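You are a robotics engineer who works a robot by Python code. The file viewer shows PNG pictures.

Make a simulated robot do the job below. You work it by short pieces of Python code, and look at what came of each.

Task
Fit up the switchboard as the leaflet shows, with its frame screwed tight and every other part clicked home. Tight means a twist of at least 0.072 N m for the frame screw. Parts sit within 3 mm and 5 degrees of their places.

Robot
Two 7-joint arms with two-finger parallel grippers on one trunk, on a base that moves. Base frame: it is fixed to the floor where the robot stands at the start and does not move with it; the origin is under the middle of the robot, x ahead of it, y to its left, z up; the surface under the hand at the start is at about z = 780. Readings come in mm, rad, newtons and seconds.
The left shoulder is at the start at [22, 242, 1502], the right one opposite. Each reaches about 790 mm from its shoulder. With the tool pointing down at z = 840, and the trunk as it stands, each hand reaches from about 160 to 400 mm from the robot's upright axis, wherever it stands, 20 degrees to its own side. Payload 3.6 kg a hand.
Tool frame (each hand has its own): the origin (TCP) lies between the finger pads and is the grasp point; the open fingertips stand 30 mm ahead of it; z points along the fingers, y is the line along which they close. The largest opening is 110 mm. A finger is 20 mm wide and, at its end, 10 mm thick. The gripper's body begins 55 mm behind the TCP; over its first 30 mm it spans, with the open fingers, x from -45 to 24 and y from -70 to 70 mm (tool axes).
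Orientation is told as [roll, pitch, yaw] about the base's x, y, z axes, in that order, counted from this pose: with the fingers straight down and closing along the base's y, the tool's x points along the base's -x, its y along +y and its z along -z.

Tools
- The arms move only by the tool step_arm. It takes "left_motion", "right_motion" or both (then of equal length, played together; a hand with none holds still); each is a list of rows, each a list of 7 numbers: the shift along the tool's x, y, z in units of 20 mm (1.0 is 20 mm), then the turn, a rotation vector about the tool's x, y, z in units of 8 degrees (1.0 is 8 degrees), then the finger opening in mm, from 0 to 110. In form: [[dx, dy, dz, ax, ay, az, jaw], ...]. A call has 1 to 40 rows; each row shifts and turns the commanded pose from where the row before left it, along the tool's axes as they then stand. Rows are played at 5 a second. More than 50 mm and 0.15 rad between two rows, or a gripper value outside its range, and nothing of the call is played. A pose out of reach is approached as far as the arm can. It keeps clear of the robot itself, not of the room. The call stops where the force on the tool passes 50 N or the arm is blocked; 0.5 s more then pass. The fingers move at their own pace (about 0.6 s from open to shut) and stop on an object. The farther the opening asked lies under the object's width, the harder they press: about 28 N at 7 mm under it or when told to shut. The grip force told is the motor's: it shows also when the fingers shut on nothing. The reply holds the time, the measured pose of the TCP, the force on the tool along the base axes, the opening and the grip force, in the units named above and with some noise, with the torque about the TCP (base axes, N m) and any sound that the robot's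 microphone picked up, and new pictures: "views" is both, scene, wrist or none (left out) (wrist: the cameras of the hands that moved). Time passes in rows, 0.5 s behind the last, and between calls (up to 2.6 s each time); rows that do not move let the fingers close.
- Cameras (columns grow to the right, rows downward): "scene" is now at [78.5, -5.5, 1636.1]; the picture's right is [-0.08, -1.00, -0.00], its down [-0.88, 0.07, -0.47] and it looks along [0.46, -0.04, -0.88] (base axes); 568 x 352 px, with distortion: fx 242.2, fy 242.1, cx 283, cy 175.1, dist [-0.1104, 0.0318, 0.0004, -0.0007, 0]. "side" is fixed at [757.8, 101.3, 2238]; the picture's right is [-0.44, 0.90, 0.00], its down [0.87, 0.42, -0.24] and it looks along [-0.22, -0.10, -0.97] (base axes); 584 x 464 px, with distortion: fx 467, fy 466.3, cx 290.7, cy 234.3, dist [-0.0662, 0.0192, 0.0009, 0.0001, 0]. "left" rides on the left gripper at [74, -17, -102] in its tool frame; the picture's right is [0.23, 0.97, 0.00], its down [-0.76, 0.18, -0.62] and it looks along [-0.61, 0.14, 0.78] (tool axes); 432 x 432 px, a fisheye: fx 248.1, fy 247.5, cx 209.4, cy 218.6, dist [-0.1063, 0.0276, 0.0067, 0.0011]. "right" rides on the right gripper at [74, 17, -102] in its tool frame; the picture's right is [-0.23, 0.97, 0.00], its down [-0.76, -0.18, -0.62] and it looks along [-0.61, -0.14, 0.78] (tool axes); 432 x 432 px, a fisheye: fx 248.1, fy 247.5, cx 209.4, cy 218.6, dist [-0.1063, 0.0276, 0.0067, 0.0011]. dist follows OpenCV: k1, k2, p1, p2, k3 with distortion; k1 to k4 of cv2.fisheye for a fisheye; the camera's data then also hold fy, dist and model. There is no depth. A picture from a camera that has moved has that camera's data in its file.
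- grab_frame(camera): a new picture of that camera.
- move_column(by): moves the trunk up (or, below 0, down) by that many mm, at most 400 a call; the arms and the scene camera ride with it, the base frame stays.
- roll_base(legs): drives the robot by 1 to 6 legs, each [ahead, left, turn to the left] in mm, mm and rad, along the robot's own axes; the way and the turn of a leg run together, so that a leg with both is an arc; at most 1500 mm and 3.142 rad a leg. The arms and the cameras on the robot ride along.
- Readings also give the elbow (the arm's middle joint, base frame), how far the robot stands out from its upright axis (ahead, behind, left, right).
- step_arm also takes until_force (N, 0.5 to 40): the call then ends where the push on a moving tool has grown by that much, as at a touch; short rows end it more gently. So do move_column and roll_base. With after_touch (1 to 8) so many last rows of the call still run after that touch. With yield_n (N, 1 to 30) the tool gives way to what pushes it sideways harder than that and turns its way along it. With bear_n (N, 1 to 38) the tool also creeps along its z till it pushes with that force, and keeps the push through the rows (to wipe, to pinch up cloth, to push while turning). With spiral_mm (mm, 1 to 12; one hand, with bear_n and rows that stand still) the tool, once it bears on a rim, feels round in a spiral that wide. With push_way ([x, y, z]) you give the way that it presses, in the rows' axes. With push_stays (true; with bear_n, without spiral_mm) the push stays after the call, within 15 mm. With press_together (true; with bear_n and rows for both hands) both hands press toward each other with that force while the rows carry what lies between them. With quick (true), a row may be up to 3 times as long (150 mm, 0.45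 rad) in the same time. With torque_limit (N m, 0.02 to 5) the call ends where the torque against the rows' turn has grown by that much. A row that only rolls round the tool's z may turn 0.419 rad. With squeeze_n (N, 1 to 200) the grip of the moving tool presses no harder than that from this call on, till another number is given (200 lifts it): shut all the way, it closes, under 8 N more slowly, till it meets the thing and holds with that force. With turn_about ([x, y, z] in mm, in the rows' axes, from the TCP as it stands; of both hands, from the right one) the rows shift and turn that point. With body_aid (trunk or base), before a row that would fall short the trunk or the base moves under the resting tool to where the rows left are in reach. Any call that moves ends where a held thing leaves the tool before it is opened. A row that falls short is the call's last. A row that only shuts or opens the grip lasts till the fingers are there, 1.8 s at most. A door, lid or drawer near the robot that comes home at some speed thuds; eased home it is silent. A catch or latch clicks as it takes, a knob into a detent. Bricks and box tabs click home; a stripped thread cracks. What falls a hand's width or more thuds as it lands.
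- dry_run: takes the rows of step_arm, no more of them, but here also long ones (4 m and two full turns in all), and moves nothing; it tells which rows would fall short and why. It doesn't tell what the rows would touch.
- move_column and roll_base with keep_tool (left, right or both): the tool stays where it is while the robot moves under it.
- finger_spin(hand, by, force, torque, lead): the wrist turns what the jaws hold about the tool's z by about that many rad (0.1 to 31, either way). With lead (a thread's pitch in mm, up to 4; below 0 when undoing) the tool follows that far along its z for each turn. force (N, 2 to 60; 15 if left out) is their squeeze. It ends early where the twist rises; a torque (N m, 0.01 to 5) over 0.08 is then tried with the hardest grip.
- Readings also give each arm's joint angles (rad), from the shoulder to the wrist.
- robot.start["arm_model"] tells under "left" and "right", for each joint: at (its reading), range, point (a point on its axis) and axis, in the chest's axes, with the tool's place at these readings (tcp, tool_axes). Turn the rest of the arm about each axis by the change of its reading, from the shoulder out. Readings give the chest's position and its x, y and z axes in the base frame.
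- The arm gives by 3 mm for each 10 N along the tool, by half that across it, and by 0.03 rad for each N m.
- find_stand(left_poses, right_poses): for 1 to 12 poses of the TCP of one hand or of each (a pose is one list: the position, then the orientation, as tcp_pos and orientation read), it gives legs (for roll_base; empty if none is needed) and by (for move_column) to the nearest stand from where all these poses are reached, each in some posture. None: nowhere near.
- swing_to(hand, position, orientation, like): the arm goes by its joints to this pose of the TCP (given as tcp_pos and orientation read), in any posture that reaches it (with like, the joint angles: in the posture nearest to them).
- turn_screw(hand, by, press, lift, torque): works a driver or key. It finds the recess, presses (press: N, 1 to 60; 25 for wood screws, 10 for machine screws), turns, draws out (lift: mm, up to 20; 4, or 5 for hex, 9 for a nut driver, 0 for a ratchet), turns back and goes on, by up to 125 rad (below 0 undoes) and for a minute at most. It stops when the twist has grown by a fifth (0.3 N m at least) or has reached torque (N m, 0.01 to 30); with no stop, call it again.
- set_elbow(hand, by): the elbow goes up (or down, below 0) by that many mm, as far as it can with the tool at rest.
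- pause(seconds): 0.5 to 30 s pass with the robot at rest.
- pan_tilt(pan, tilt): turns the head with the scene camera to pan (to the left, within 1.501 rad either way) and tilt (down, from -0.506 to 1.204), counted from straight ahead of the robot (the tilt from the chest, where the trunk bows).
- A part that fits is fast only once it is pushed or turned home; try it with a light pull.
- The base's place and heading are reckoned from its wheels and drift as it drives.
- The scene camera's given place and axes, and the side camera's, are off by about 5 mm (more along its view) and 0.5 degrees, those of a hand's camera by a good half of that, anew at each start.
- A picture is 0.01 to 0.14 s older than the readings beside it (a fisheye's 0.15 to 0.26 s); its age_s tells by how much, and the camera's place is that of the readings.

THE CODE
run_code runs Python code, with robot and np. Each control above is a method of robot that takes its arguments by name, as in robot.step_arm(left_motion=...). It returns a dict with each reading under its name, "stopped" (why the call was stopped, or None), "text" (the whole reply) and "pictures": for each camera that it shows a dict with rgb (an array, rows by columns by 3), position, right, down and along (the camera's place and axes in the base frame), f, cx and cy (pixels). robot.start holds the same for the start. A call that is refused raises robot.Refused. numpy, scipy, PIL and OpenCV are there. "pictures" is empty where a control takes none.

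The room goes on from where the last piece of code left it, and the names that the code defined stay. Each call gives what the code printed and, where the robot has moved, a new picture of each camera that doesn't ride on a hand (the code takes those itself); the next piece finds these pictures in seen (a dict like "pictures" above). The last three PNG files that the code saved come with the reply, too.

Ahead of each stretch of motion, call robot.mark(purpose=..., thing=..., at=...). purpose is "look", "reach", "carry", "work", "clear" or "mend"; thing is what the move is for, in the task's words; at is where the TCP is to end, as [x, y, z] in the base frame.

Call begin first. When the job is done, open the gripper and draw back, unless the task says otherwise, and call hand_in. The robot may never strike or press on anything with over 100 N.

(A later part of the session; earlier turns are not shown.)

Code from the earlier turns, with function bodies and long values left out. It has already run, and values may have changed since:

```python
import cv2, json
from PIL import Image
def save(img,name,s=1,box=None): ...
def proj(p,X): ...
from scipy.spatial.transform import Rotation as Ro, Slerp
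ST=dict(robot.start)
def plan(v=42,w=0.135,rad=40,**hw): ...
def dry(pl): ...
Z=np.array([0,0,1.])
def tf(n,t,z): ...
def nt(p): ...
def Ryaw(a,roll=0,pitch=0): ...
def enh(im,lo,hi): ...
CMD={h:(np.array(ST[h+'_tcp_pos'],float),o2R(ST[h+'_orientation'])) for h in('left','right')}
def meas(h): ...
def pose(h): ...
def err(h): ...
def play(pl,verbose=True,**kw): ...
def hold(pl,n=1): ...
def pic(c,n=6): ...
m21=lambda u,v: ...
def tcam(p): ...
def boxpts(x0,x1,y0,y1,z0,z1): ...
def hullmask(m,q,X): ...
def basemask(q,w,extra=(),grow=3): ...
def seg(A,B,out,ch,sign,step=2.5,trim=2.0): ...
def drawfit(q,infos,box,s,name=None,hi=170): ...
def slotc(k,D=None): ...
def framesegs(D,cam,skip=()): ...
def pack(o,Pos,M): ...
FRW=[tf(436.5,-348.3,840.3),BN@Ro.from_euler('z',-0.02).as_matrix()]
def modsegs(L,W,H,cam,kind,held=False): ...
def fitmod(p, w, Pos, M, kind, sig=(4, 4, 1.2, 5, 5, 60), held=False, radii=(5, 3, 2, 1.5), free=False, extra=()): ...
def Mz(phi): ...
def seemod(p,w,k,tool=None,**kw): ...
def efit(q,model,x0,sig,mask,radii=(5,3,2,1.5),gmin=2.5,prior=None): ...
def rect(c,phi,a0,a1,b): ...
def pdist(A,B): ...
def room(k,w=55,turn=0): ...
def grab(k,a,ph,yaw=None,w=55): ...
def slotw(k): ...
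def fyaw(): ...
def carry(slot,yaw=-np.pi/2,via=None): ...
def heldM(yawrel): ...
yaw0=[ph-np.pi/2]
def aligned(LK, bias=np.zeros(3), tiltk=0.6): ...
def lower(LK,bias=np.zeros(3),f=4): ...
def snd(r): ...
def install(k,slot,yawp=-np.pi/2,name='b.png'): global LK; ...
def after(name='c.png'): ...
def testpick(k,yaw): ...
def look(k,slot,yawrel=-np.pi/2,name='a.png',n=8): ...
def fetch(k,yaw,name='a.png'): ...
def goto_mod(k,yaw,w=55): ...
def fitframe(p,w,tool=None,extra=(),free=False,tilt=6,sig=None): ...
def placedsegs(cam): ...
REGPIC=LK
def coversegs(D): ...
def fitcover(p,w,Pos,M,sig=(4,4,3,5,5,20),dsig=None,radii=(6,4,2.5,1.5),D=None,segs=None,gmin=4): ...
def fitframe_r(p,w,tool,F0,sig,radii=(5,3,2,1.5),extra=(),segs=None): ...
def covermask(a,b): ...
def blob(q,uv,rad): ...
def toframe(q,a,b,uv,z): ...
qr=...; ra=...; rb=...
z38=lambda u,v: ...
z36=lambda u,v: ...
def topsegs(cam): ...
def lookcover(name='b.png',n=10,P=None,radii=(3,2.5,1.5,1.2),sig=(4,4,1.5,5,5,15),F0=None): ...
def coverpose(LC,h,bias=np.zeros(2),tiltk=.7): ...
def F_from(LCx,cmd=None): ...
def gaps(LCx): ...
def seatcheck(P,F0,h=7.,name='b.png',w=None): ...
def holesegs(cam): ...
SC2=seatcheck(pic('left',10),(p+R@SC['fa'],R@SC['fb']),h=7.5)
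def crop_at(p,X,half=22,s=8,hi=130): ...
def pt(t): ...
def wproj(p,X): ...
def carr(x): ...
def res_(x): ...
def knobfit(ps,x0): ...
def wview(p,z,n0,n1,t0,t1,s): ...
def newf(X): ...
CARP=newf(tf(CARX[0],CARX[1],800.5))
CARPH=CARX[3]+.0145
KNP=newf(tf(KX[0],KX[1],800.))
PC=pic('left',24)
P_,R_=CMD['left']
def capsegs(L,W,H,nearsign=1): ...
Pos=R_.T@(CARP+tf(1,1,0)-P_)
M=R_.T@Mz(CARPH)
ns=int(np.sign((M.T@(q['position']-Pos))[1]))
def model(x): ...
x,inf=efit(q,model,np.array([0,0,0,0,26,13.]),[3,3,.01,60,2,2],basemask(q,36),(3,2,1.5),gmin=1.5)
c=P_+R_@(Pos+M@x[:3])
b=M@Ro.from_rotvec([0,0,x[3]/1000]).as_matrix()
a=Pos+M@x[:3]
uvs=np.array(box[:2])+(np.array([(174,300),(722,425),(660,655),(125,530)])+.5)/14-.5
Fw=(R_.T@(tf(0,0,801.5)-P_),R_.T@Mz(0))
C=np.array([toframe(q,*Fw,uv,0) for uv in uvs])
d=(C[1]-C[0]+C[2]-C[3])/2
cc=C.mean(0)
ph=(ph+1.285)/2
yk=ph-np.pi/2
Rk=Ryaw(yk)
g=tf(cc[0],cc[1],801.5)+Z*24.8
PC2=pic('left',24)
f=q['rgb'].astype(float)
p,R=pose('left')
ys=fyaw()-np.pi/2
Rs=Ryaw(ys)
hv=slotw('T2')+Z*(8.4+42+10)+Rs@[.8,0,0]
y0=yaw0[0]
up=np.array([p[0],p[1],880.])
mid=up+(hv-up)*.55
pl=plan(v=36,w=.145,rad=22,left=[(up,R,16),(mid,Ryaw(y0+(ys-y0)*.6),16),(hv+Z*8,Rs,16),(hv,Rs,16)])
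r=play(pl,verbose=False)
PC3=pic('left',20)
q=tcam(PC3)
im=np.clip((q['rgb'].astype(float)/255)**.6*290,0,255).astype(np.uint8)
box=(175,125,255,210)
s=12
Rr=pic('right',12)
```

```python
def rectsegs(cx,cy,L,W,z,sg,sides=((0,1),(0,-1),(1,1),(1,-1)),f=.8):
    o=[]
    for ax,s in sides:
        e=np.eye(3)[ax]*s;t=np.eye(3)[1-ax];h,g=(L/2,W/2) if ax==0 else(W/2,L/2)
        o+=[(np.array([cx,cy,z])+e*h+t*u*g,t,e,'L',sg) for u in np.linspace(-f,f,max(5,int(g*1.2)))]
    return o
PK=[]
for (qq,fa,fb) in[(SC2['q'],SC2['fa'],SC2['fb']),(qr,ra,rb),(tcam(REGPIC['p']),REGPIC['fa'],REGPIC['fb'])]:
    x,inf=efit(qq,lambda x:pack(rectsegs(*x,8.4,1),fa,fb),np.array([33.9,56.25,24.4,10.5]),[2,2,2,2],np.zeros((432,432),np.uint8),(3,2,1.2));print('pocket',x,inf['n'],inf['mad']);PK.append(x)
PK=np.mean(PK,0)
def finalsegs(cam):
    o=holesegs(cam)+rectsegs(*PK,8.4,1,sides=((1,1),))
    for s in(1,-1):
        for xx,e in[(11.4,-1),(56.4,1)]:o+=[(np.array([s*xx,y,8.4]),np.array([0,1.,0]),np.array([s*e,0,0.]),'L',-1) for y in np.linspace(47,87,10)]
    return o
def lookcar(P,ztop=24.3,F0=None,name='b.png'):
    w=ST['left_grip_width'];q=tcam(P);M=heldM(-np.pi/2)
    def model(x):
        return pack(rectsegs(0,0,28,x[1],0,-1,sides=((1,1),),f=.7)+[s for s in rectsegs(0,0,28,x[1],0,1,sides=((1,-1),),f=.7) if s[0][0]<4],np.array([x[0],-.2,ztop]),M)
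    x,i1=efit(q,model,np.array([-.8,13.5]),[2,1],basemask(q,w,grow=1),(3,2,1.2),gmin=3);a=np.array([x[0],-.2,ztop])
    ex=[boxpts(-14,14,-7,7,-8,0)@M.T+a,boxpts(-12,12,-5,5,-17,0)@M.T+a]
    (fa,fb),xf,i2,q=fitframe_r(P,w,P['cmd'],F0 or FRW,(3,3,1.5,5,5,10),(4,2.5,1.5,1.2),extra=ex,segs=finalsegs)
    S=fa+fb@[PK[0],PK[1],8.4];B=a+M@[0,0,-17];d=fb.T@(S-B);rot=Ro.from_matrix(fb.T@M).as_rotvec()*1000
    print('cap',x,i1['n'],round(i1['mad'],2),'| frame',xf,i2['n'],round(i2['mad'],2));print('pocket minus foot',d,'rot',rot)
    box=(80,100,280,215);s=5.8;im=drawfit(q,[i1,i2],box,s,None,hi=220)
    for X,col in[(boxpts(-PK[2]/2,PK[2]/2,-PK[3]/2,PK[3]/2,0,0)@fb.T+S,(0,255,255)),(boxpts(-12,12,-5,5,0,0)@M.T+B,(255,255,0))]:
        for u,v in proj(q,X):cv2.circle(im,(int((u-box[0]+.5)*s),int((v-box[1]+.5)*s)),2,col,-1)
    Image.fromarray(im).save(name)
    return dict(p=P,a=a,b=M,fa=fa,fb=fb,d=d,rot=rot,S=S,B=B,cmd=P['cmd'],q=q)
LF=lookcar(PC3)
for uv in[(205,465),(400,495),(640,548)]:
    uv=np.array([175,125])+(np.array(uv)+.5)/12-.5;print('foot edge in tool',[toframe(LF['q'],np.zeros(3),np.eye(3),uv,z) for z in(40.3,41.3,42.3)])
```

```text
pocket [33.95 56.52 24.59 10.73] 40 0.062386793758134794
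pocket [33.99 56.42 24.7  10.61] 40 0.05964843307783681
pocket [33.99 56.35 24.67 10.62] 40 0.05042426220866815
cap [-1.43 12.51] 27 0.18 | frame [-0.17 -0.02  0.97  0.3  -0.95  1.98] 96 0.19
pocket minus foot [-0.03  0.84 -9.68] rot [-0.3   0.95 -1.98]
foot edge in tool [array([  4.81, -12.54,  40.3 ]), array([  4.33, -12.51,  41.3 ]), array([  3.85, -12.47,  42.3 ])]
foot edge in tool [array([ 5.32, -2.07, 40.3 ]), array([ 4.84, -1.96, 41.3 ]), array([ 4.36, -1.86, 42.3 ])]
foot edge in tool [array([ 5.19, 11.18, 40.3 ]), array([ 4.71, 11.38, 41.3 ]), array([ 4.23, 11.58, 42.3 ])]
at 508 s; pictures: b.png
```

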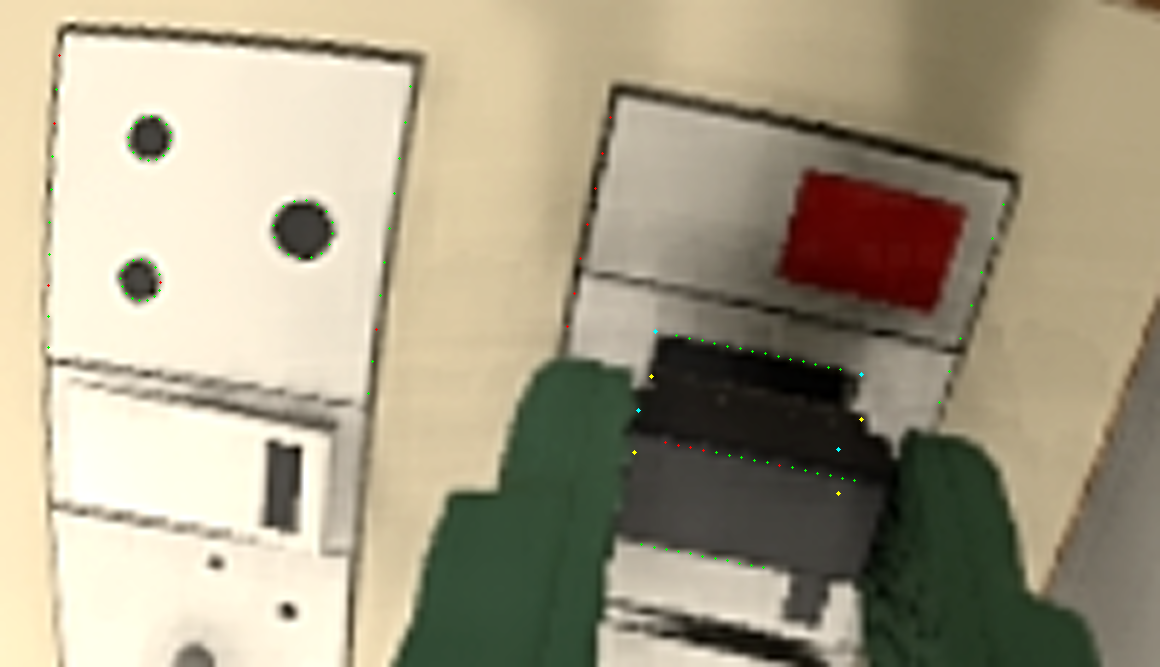

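```python
p,R=pose('left');dlt=FRW[1]@[.27,-.05,0];z0=meas('left')[0][2]
robot.mark(purpose='work',thing='fuse carrier',at=(p+dlt-Z*19.5).tolist())
r=play({'left':[(p+dlt-Z*z,R,16) for z in(4,7.5,10.5,14,17.5,20.5,23)]},verbose=False,until_force=4)
print(r['stopped'],snd(r),'down',z0-meas('left')[0][2],nt(ST['left_ft_force']),nt(ST['left_wrist_torque']))
P_,R_=CMD['left'];PC4=pic('left',16);LF2=lookcar(PC4,ztop=23.5,F0=(P_+R_@(LF['fa']-np.array([0,0,z0-meas('left')[0][2]])),R_@LF['fb']))
Rr=pic('right',12);save(Rr['rgb'].astype(np.uint8),'c.png',10,(160,160,260,240))
```

```text
stopped in row 5 (left hand): the force on the tool changed by as much as was asked; the commanded pose now lies on the row's line, as far along as the tool got [] down 7.7999999999999545 [-0.14 -0.42  0.4 ] [ 0.01 -0.01  0.04]
cap [-0.93 12.57] 27 0.19 | frame [-1.05 -0.87  0.88  0.25 -1.04 -3.  ] 79 0.19
pocket minus foot [-0.91 -0.63 -1.75] rot [-0.55  1.99  1.02]
at 509 s; pictures: scene, side, b.png, c.png
```

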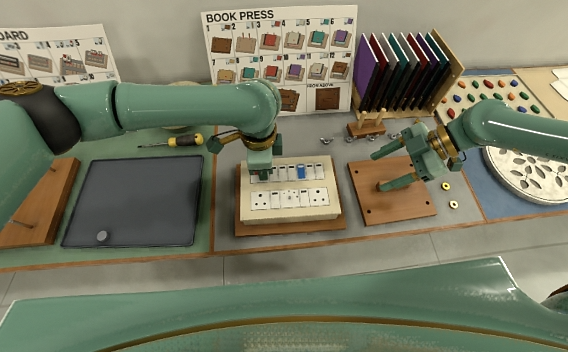

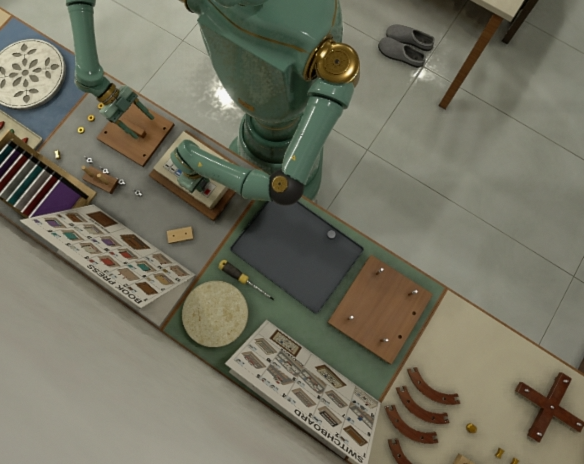

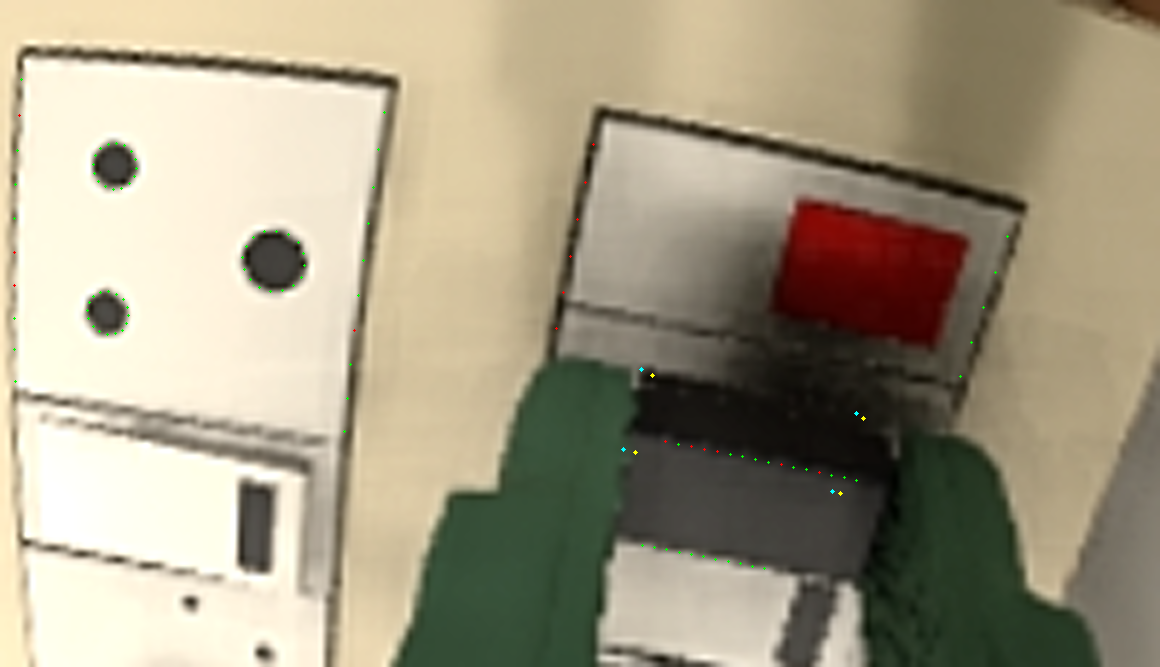

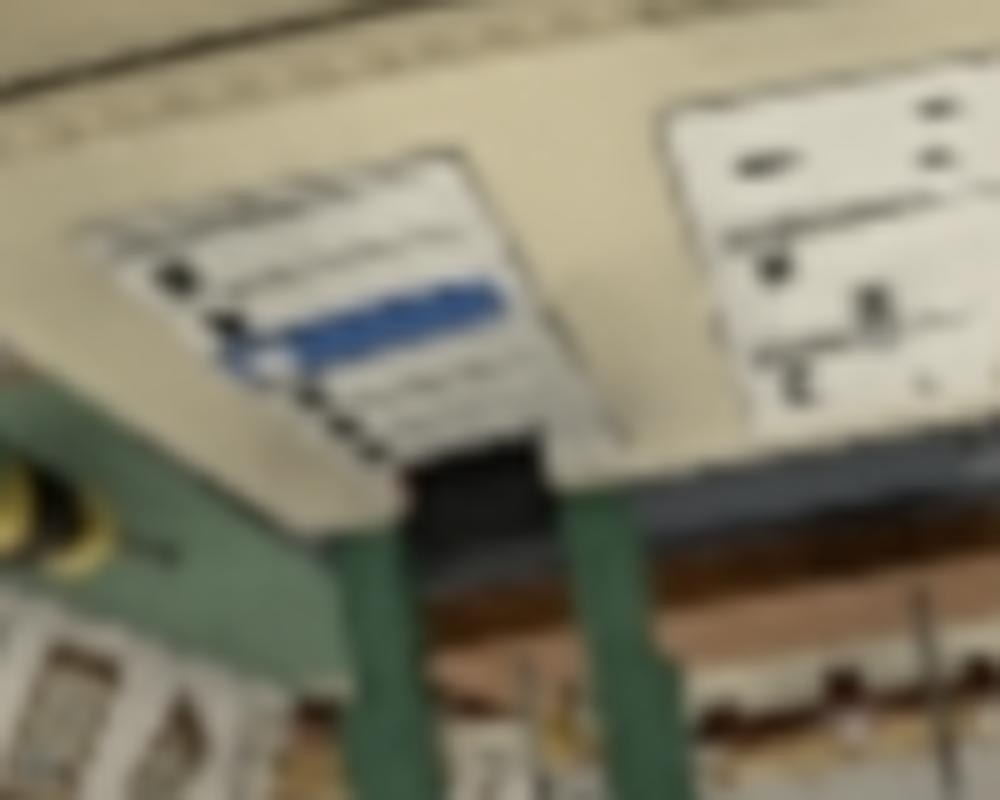

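```python
p,R=pose('left');dlt=FRW[1]@[-.65,-.8,0];z0=meas('left')[0][2]
r=play({'left':[(p+Z*1.0+dlt*.3,R,16),(p+Z*.8+dlt,R,16)]+[(p+dlt-Z*z,R,16) for z in(1,3.5,6.5,9.5,12,14.5)]},verbose=False,until_force=4)
print(r['stopped'],snd(r),'down',z0-meas('left')[0][2],nt(ST['left_ft_force']),nt(ST['left_wrist_torque']))
P_,R_=CMD['left'];PC5=pic('left',16);LF3=lookcar(PC5,ztop=23.5,F0=(P_+R_@(LF2['fa']-np.array([-.8,-.65,z0-meas('left')[0][2]])),R_@LF2['fb']))
Rr=pic('right',12);save(Rr['rgb'].astype(np.uint8),'c.png',10,(160,160,260,240))
```

```text
stopped in row 6 (left hand): the force on the tool changed by as much as was asked; the commanded pose now lies on the row's line, as far along as the tool got [] down 4.400000000000091 [-0.39 -0.86 -2.8 ] [-0.    0.03  0.01]
cap [-0.9  12.65] 27 0.2 | frame [-0.02  0.37 -0.18 -0.49 -2.4  -2.15] 77 0.16
pocket minus foot [-0.16  0.45  2.53] rot [-0.07  4.39  3.17]
at 511 s; pictures: scene, side, b.png, c.png
```

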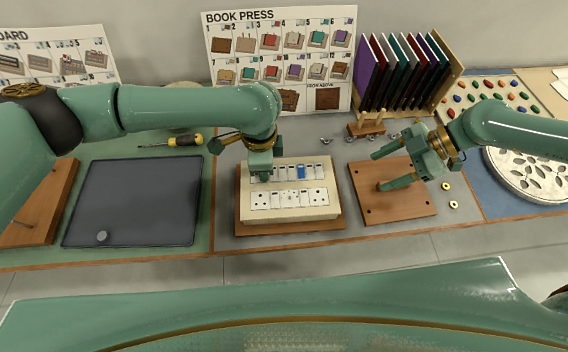

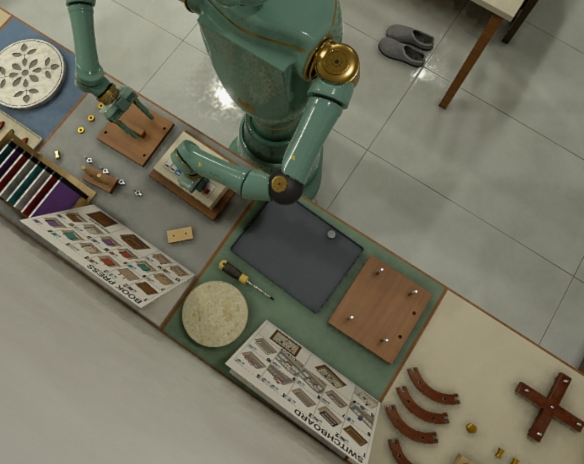

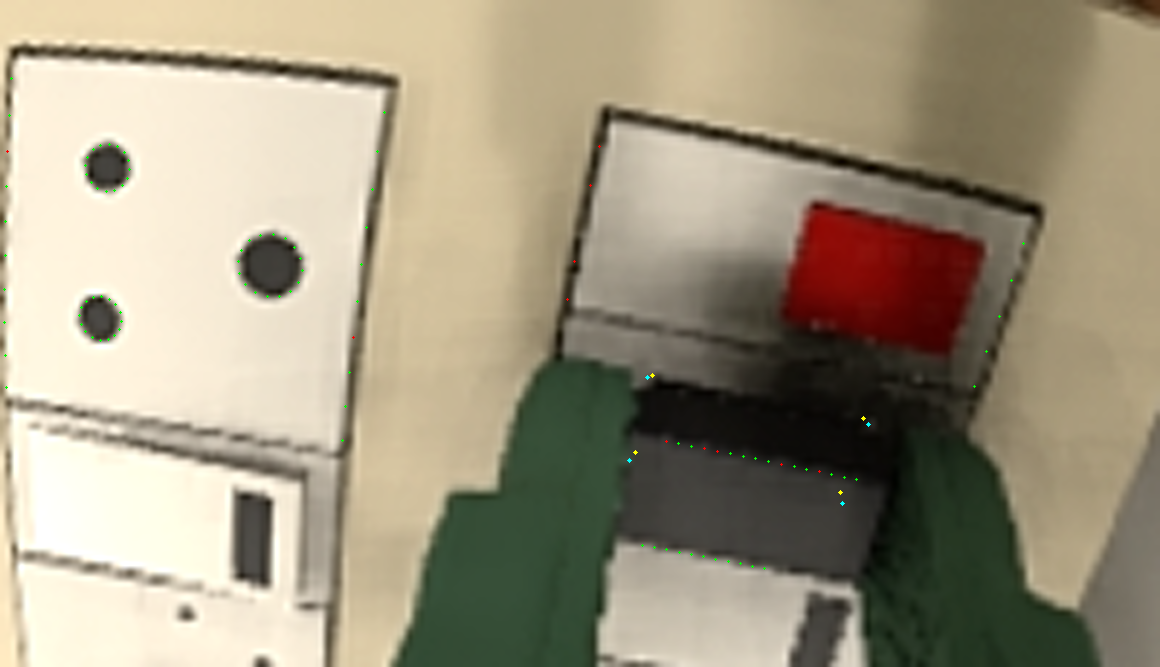

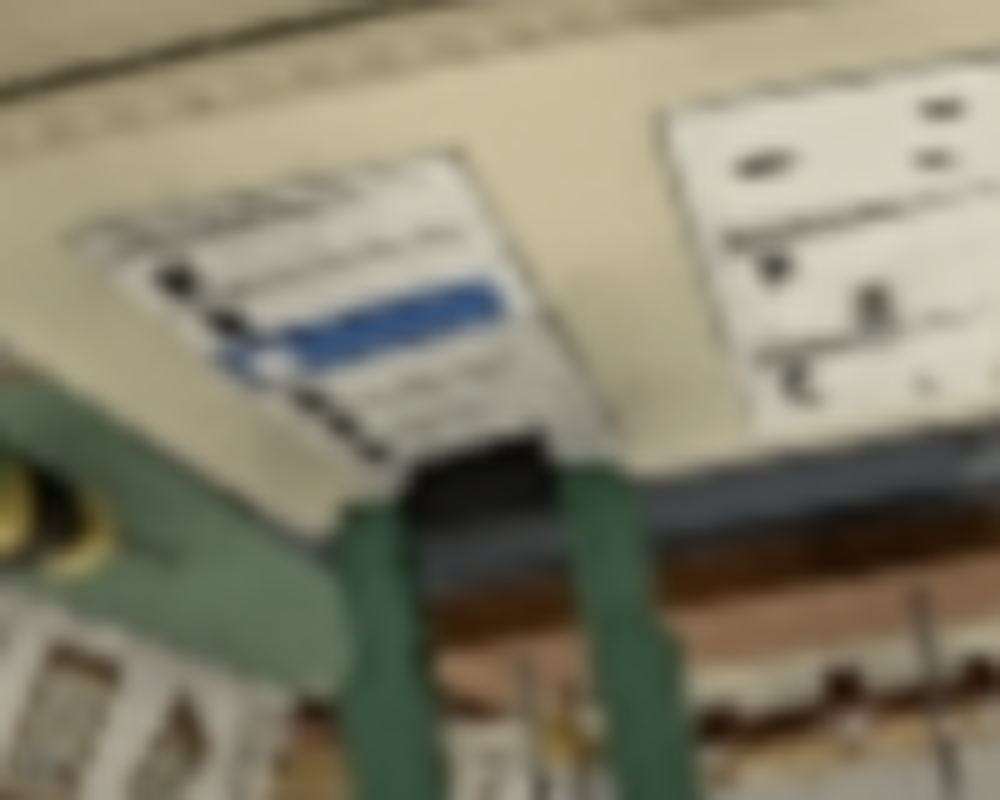

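```python
p,R=pose('left');z0=meas('left')[0][2]
r=play({'left':[(p-Z*z,R,16) for z in(2,4,6,7.5,9,10.5,12)]},verbose=False,until_force=12)
print(r['stopped'],snd(r),'down',z0-meas('left')[0][2],nt(ST['left_ft_force']),nt(ST['left_wrist_torque']))
P_,R_=CMD['left'];PC6=pic('left',16);LF4=lookcar(PC6,ztop=23.5,F0=(P_+R_@(LF3['fa']-np.array([0,0,z0-meas('left')[0][2]])),R_@LF3['fb']))
Rr=pic('right',12);save(Rr['rgb'].astype(np.uint8),'c.png',10,(160,160,260,240))
```

```text
stopped in row 7 (left hand): the force on the tool changed by as much as was asked; the commanded pose now lies on the row's line, as far along as the tool got ['heard: snap'] down 5.2999999999999545 [-0.67 -0.29  2.7 ] [0.08 0.04 0.01]
cap [-1.78 14.31] 27 0.29 | frame [-0.12  0.04 -0.45 -0.89 -1.5  -2.51] 76 0.19
pocket minus foot [-0.12  1.29  7.37] rot [0.82 5.89 5.69]
at 513 s; pictures: scene, side, b.png, c.png
```

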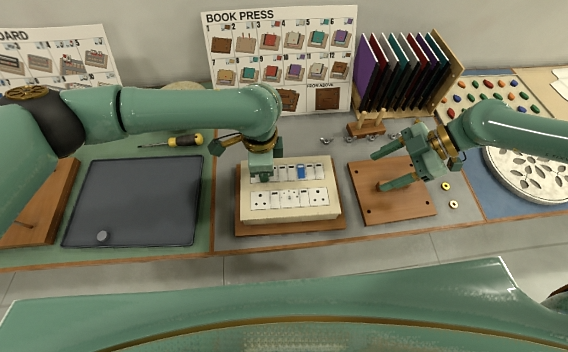

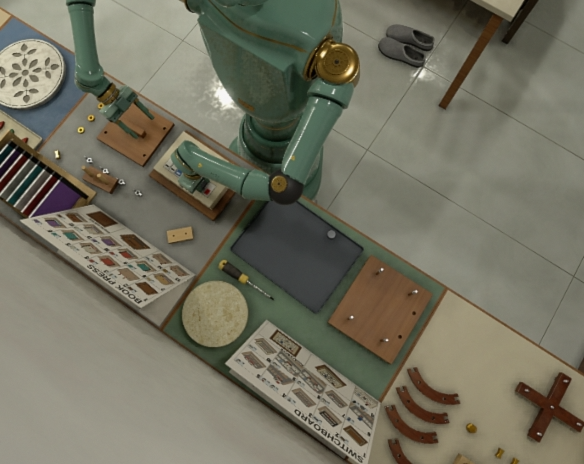

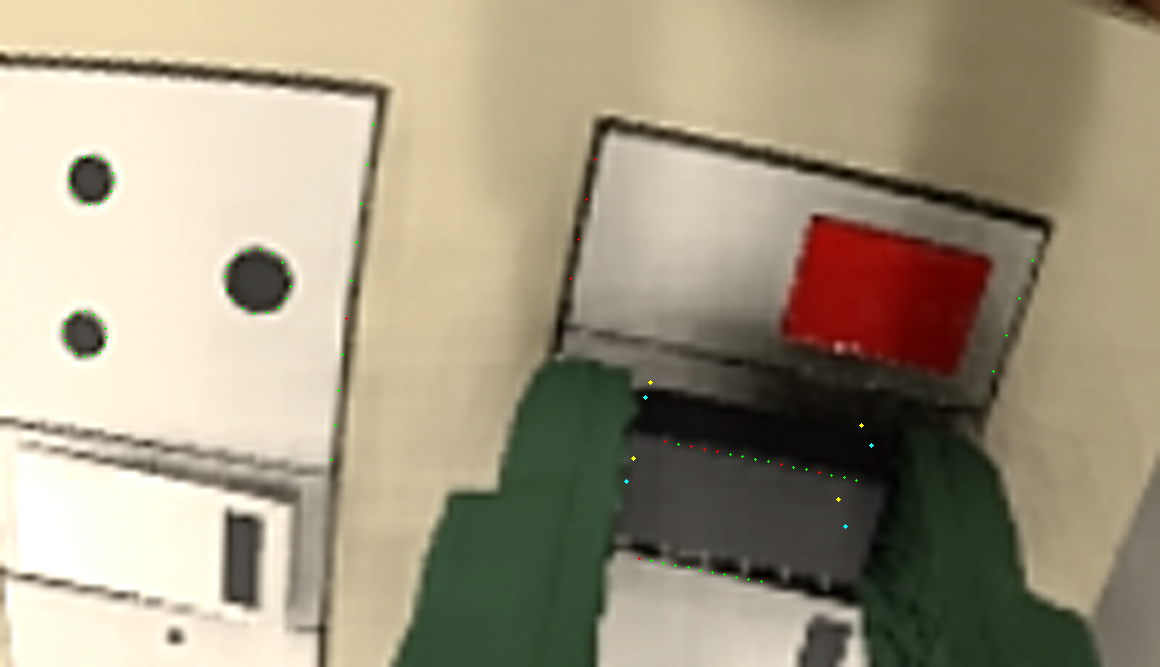

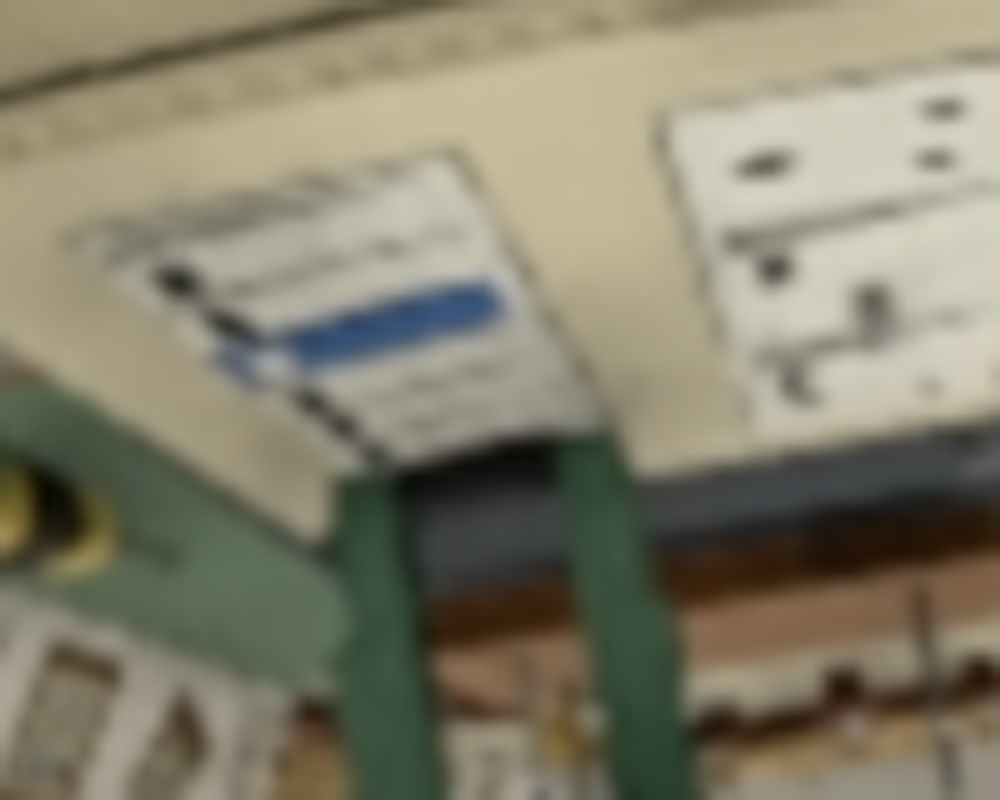

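```python
p,R=pose('left')
robot.mark(purpose='clear',thing='fuse carrier',at=p.tolist())
r=play({'left':[(p,R,36)]},verbose=False);print(snd(r),ST['left_grip_width'],nt(ST['left_ft_force']))
assert 'pop' not in r['text'] and ST['left_grip_width']>34
KNP[2]=801.;hv=KNP+Z*50;yk=fyaw()-np.pi/2;Rk=Ryaw(yk)
up=np.array([p[0],p[1],908.]);mid=up+(hv-up)*.55;mid[2]=895
pl=plan(v=44,w=.145,rad=20,left=[(up,R,36),(mid,Rk,36),(hv+Z*10,Rk,36),(hv,Rk,36)]);hold(pl,3)
tst={'left':pl['left']+[(KNP+Z*21,Rk,34)]};assert dry(tst)=='every row is in reach'
robot.mark(purpose='reach',thing='regulator knob',at=(KNP+Z*22).tolist())
r=play(pl,verbose=False);print(len(pl['left']),r['stopped'],snd(r),nt(meas('left')[0]),*err('left'));yaw0[0]=yk
PN=pic('left',16)
def circsegs(rr,z,sg,a0=0,a1=2*np.pi,n=40,c=(0,0)):
    return [(np.array([c[0]+rr*np.cos(a),c[1]+rr*np.sin(a),z]),np.array([-np.sin(a),np.cos(a),0]),np.array([np.cos(a),np.sin(a),0]),'L',sg) for a in np.linspace(a0,a1,n,endpoint=False)]
q=tcam(PN);P_,R_=CMD['left'];Pos=R_.T@(KNP-P_)
x,inf=efit(q,lambda x:pack(circsegs(x[3],0,-1),Pos+x[:3],np.eye(3)),np.array([0,0,0,12.45]),[4,4,.01,1],basemask(q,36),(7,4,2,1.2),gmin=3)
KA=Pos+x[:3];print(nt(P_+R_@KA),x,inf['n'],inf['mad'])
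box=(170,110,260,200);s=11;im=drawfit(q,[inf],box,s,None,hi=130)
for u,v in proj(q,np.array([s_[0] for s_ in circsegs(12.45,16,1,-1.5,1.5,12)])+KA):cv2.circle(im,(int((u-box[0]+.5)*s),int((v-box[1]+.5)*s)),2,(255,0,255),-1)
Image.fromarray(im).save('a.png')
# the shaft, from two earlier views
ims=[]
for Lx,box in[(SC2,(138,158,172,192)),(LF,(97,200,131,234))]:
    qq=Lx['q'];s=16;im=cv2.resize(enh(qq['rgb'],40,240)[box[1]:box[3],box[0]:box[2]],None,fx=s,fy=s,interpolation=cv2.INTER_CUBIC)
    for z,col in[(8.4,(0,255,0)),(8.4+10,(255,0,255))]:
        for u,v in proj(qq,np.array([s_[0] for s_ in circsegs(3,z,1,n=16,c=(-33.9,0))])@Lx['fb'].T+Lx['fa']):cv2.circle(im,(int((u-box[0]+.5)*s),int((v-box[1]+.5)*s)),2,col,-1)
    ims.append(im)
Image.fromarray(np.hstack(ims)).save('b.png')
S=pic('scene',8);save(S['rgb'].astype(np.uint8),'c.png',7,(222,145,360,245))
```

```text
[] 35.9 [-0.11  0.09  0.1 ]
16 None [] [372.33 130.77 848.9 ] [ 0.51  1.76 -2.1 ] [-0.99  1.01  0.3 ]
[368.17 128.78 801.  ] [-0.28 -3.65  0.   12.46] 38 0.16329263687109938
at 517 s; pictures: scene, side, a.png, b.png, c.png
```

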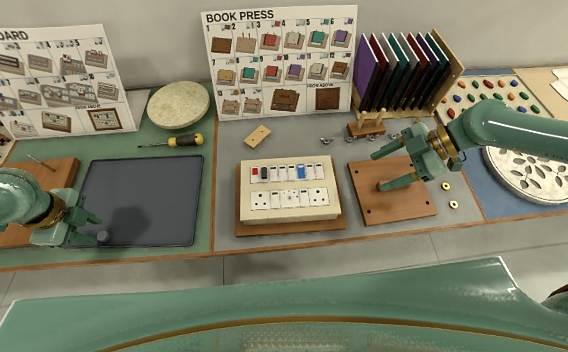

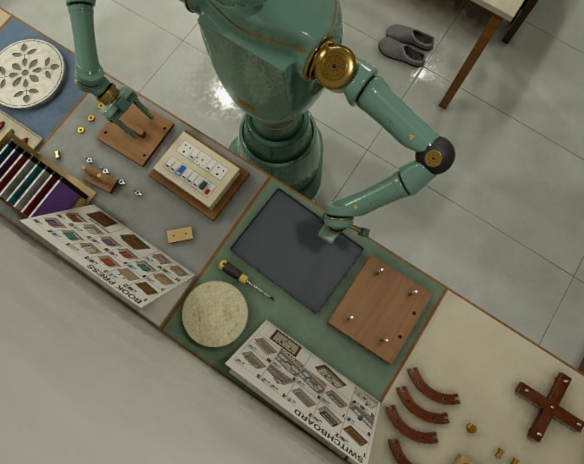

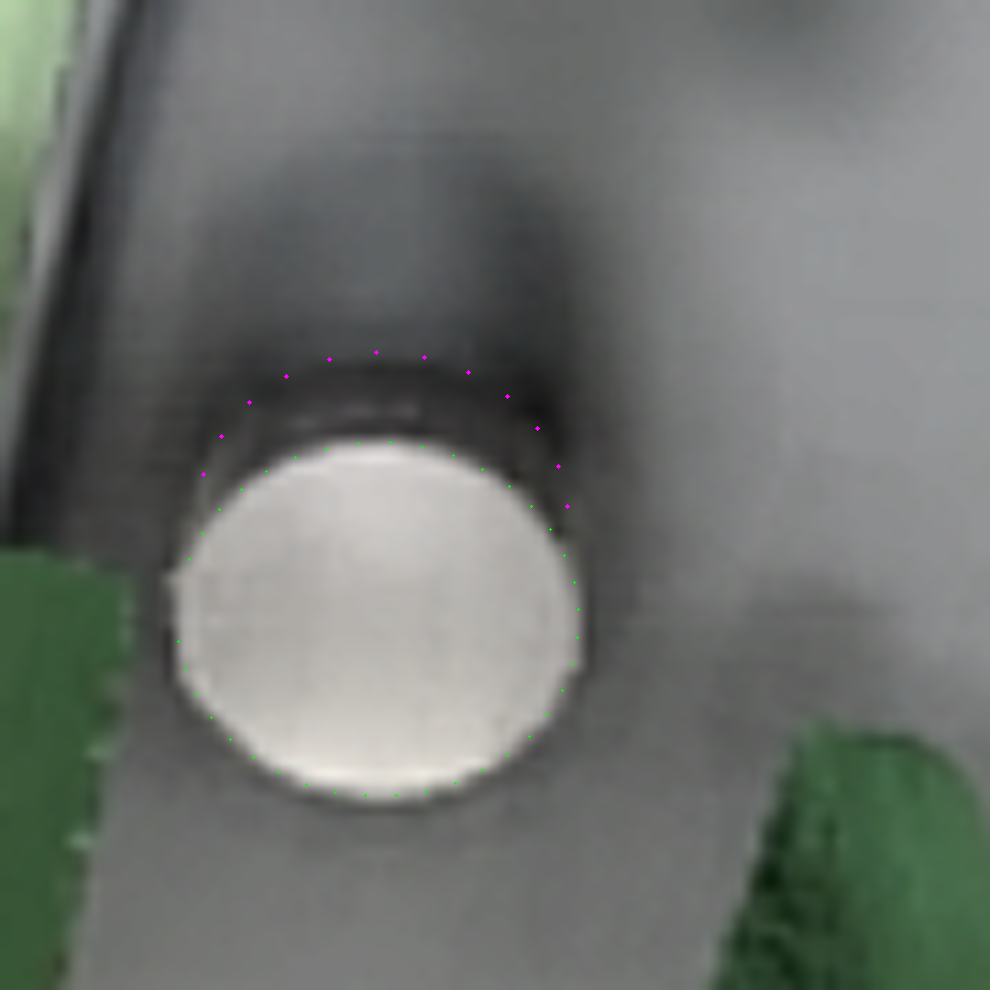

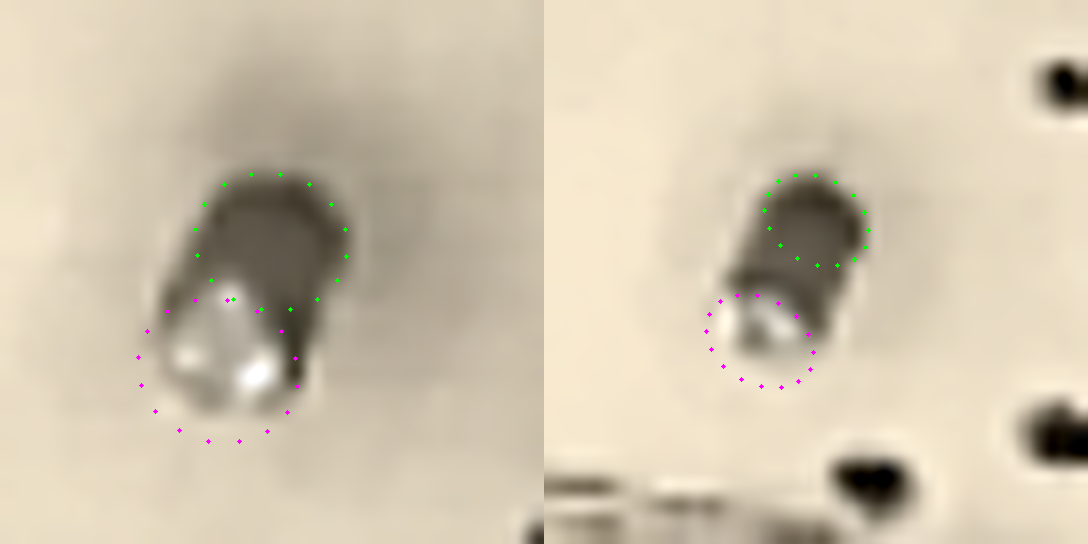

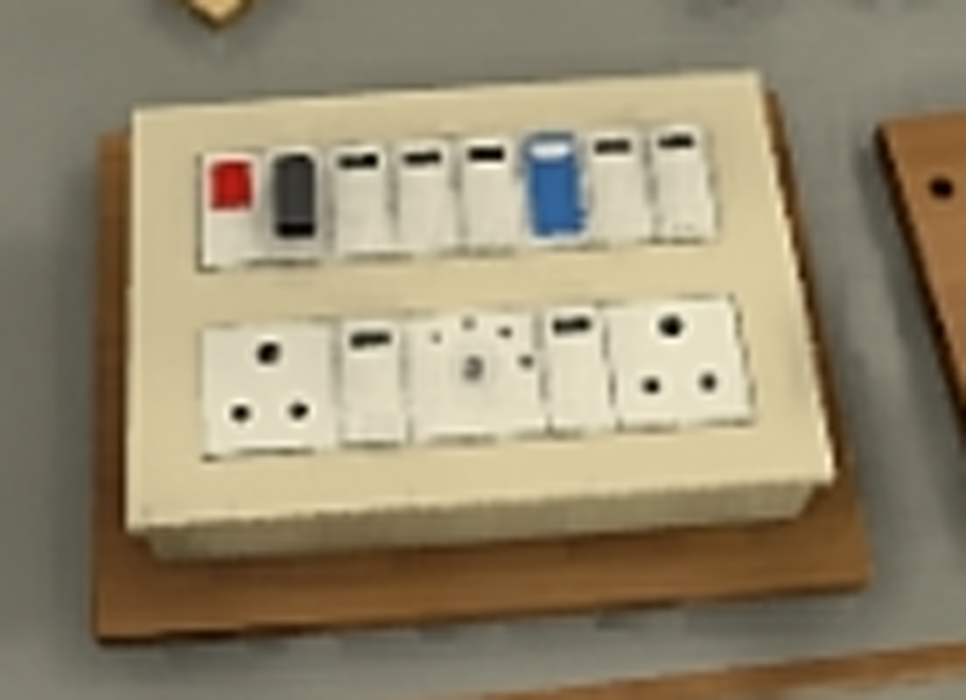

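```python
P_,R_=CMD['left'];c=P_+R_@KA;g=np.array([c[0],c[1],823.]);R=R_
robot.mark(purpose='reach',thing='regulator knob',at=g.tolist())
r=play({'left':[(g+Z*z,R,35) for z in(22,14,7,2,0)]+[(g,R,35),(g,R,14)]},verbose=False)
print(r['stopped'],snd(r),'grip',ST['left_grip_width'],ST['left_grip_force'],nt(ST['left_ft_force']),*err('left'))
PN2=pic('left',16)
assert 22.5<ST['left_grip_width']<26
SH=FRW[0]+FRW[1]@[-33.9,0,8.4+9];hv=SH+Z*(39+6)
up=np.array([g[0],g[1],878.]);mid=up+(hv-up)*.62;mid[2]=915
pl=plan(v=42,w=.145,rad=22,left=[(up,R,14),(mid,R,14),(hv+Z*9,R,14),(hv,R,14)]);hold(pl,3);assert dry(pl)=='every row is in reach'
robot.mark(purpose='carry',thing='regulator knob',at=(SH+Z*30).tolist())
r=play(pl,verbose=False);print(len(pl['left']),r['stopped'],snd(r),ST['left_grip_width'],*err('left'))
PN3=pic('left',20);q=tcam(PN3)
save(enh(q['rgb'],0,220),'a.png',3.6,(70,10,400,280))
im=np.clip((q['rgb'].astype(float)/255)**.7*290,0,255).astype(np.uint8);box=(175,130,255,215);s=12
Image.fromarray(cv2.resize(im[box[1]:box[3],box[0]:box[2]],None,fx=s,fy=s,interpolation=cv2.INTER_CUBIC)).save('b.png')
Rr=pic('right',16);save(Rr['rgb'].astype(np.uint8),'c.png',12,(210,150,290,220))
```

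```text
None [] grip 24.6 27.8 [-1.27 -0.28  1.6 ] [ 0.07  0.92 -1.5 ] [-3.94  4.06  1.29]
18 None [] 24.6 [-0.39  1.43 -1.4 ] [-4.97  2.07  1.29]
at 522 s; pictures: scene, side, a.png, b.png, c.png
```

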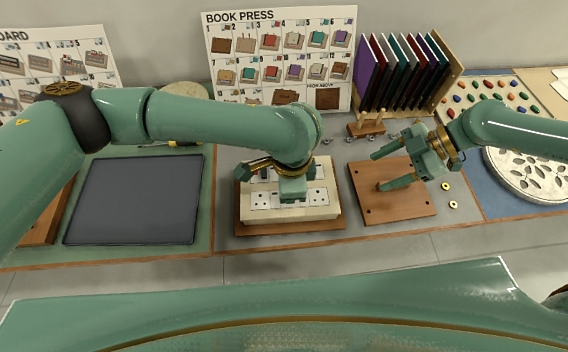

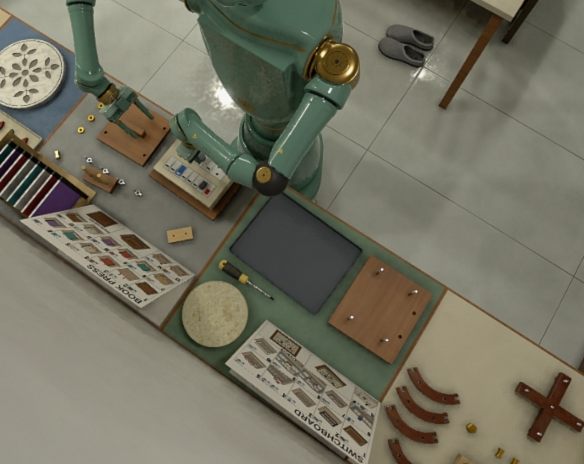

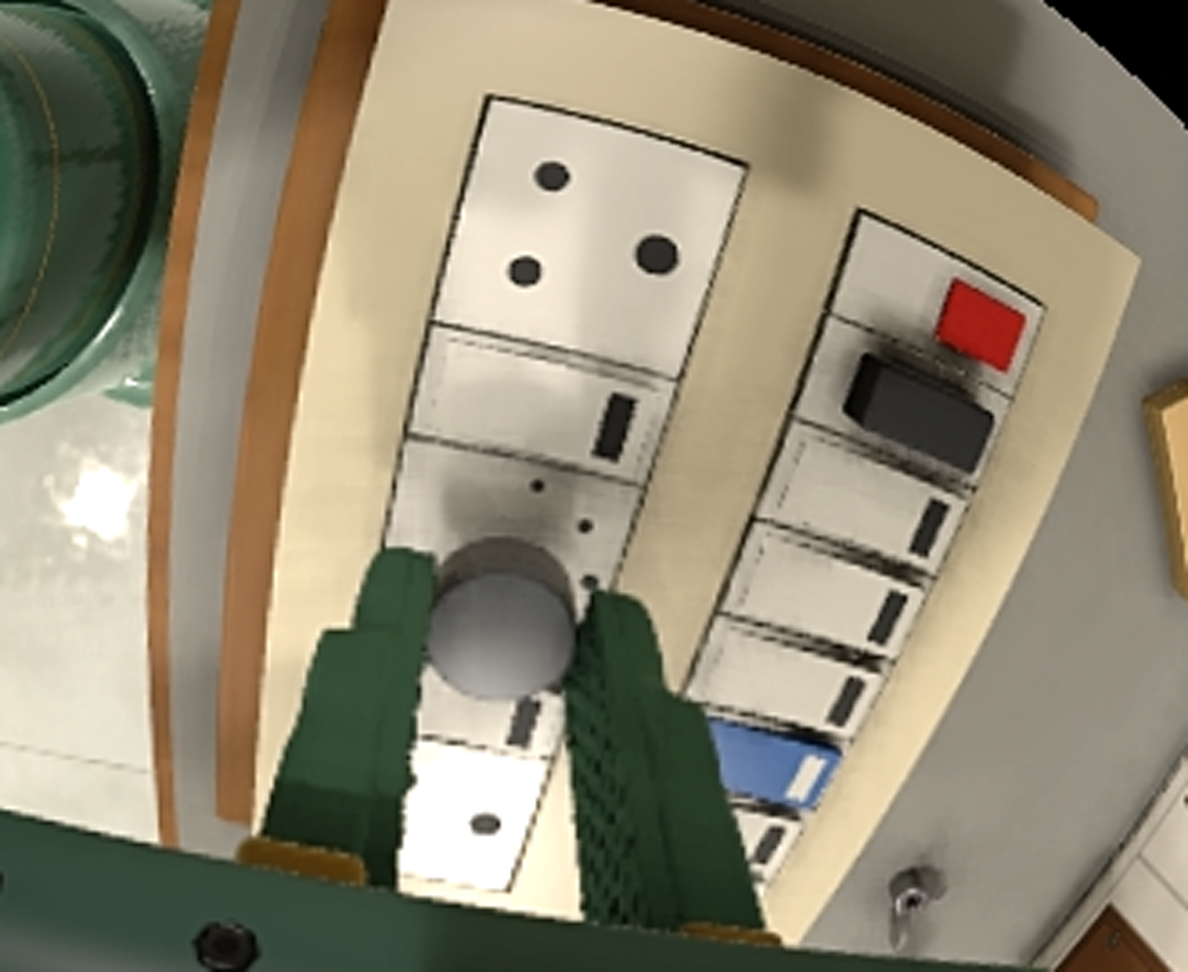

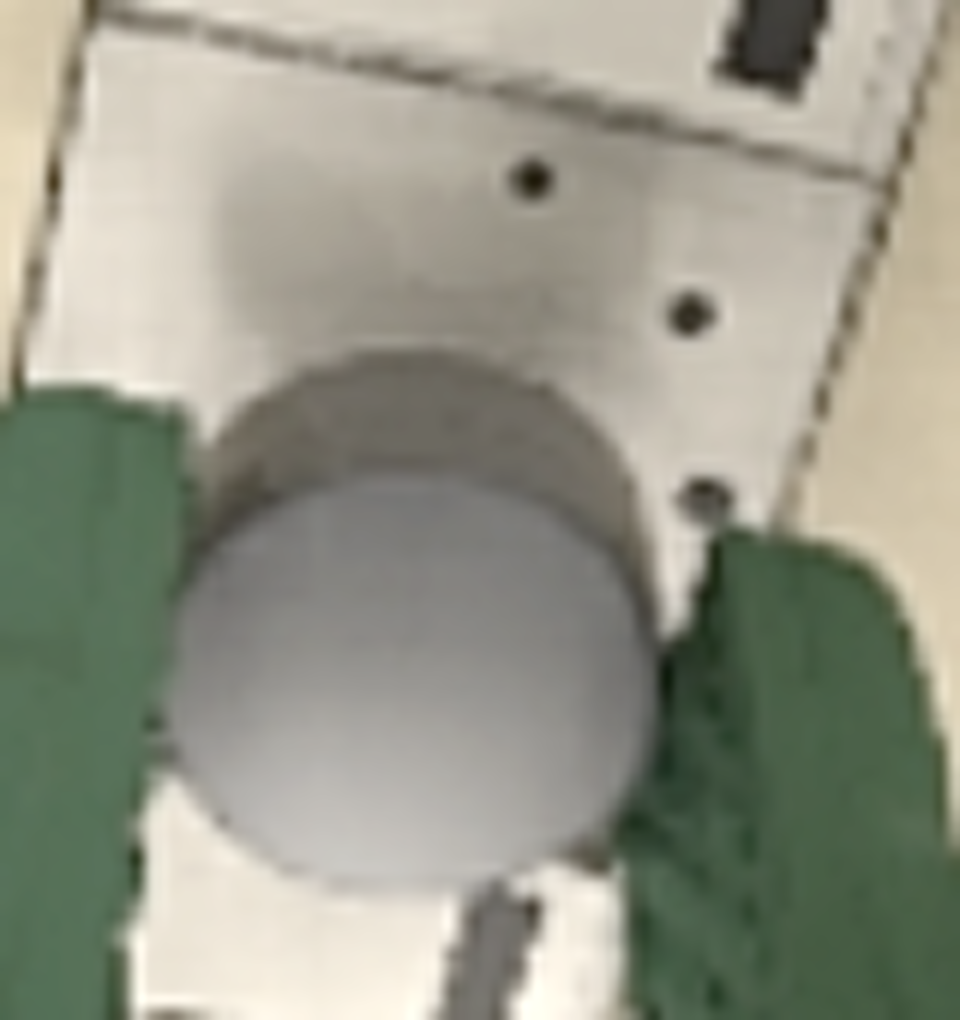

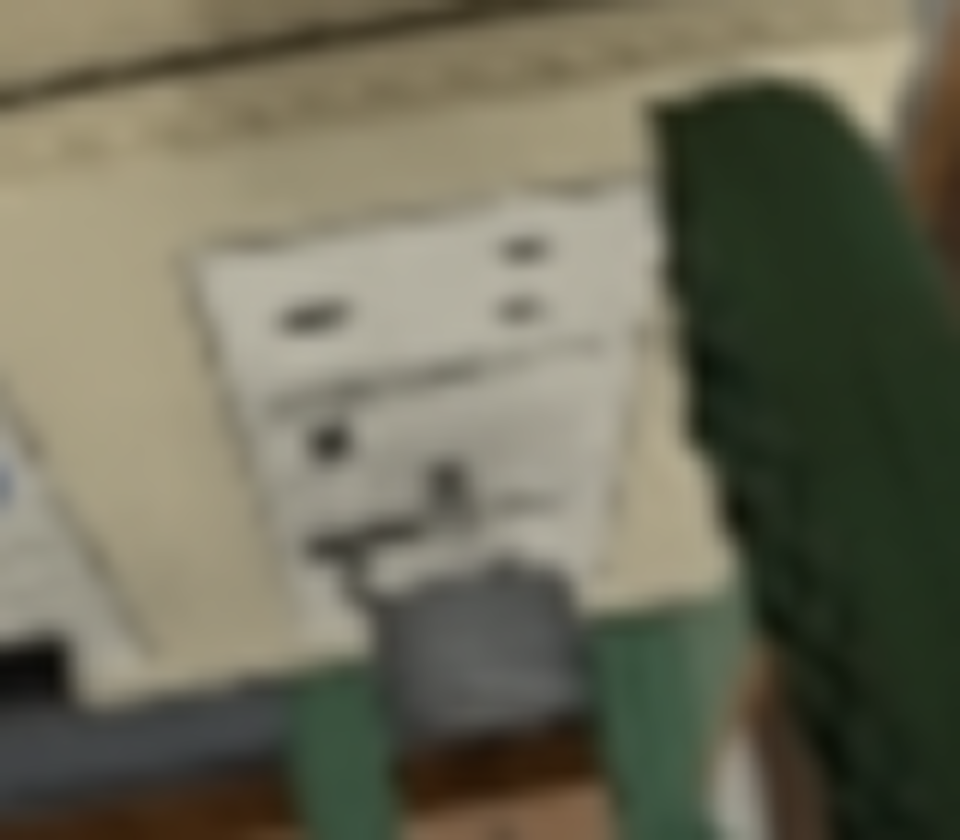

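```python
DOTS={}
for nm,uv,rad in[('d1',(339,495),2.2),('d2',(397,541),2.6),('d3',(409,605),2.8)]:
    c=blob(SC2['q'],z36(*uv),rad);DOTS[nm]=toframe(SC2['q'],SC2['fa'],SC2['fb'],c,8.4)
print(DOTS)
x,inf=efit(SC2['q'],lambda x:pack(circsegs(x[2],8.4,1,.3,2.9,14,c=x[:2]),SC2['fa'],SC2['fb']),np.array([-33.9,0,3]),[1,1,.05],np.zeros((432,432),np.uint8),(2,1.2));print('shaft base',x,inf['n'],inf['mad']);SHC=x[:2]
def knobsegs(cam):
    o=holesegs(cam)
    for nm,rr in[('d1',1.05),('d2',1.25)]:o+=circsegs(rr,8.4,1,n=8,c=DOTS[nm][:2])
    for s in(1,-1):
        for xx,e in[(11.4,-1),(56.4,1)]:o+=[(np.array([s*xx,y,8.4]),np.array([0,1.,0]),np.array([s*e,0,0.]),'L',-1) for y in np.linspace(69 if s>0 else 47,87,8)]
    return o
def lookknob(P,zb=38.5,F0=None,name='b.png',K=None):
    w=ST['left_grip_width'];q=tcam(P)
    def model(x):return pack(circsegs(x[2],zb,1,-1.0,1.25,24)+circsegs(x[2]-.25,x[3],-1,-1.0,1.0,14)+circsegs(x[2]-.1,x[3],1,2.9,4.0,10),np.array([x[0],x[1],0]),np.eye(3))
    x,i1=efit(q,model,np.array([0,-.3,12.8,23.5]) if K is None else K,[3,.4,.3,2] if K is None else[.3,.2,.02,.2],basemask(q,w,grow=1),(4,2.5,1.2),gmin=3)
    ex=[np.array([s_[0] for z in(x[3],zb) for s_ in circsegs(13,z,1,n=16,c=x[:2])])]
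    (fa,fb),xf,i2,q=fitframe_r(P,w,P['cmd'],F0 or FRW,(3,3,1.5,5,5,10),(4,2.5,1.5,1.2),extra=ex,segs=knobsegs)
    S=fa+fb@[SHC[0],SHC[1],8.4+9];B=np.array([x[0],x[1],zb]);d=fb.T@(S-B);rot=Ro.from_matrix(fb.T@heldM(-np.pi/2)).as_rotvec()*1000
    print('knob',x,i1['n'],round(i1['mad'],2),'| frame',xf,i2['n'],round(i2['mad'],2));print('shaft top minus knob bottom',d,'rot',rot)
    drawfit(q,[i1,i2],(160,30,330,255),4.6,name,hi=220)
    return dict(p=P,K=x,fa=fa,fb=fb,d=d,rot=rot,S=S,B=B,cmd=P['cmd'],q=q)
LN=lookknob(PN3)
```

```text
{'d1': array([-30.79,  17.93,   8.4 ]), 'd2': array([-20.15,  11.74,   8.4 ]), 'd3': array([-15.84,   0.21,   8.4 ])}
shaft base [-33.79  -0.14   3.  ] 14 0.06362741404268844
knob [-1.   -0.07 12.62 23.96] 48 0.12 | frame [-0.33 -1.    0.91  1.3   1.48 -1.34] 112 0.17
shaft top minus knob bottom [-0.11 -0.13 -5.54] rot [-1.3  -1.48  1.34]
at 522 s; pictures: b.png
```

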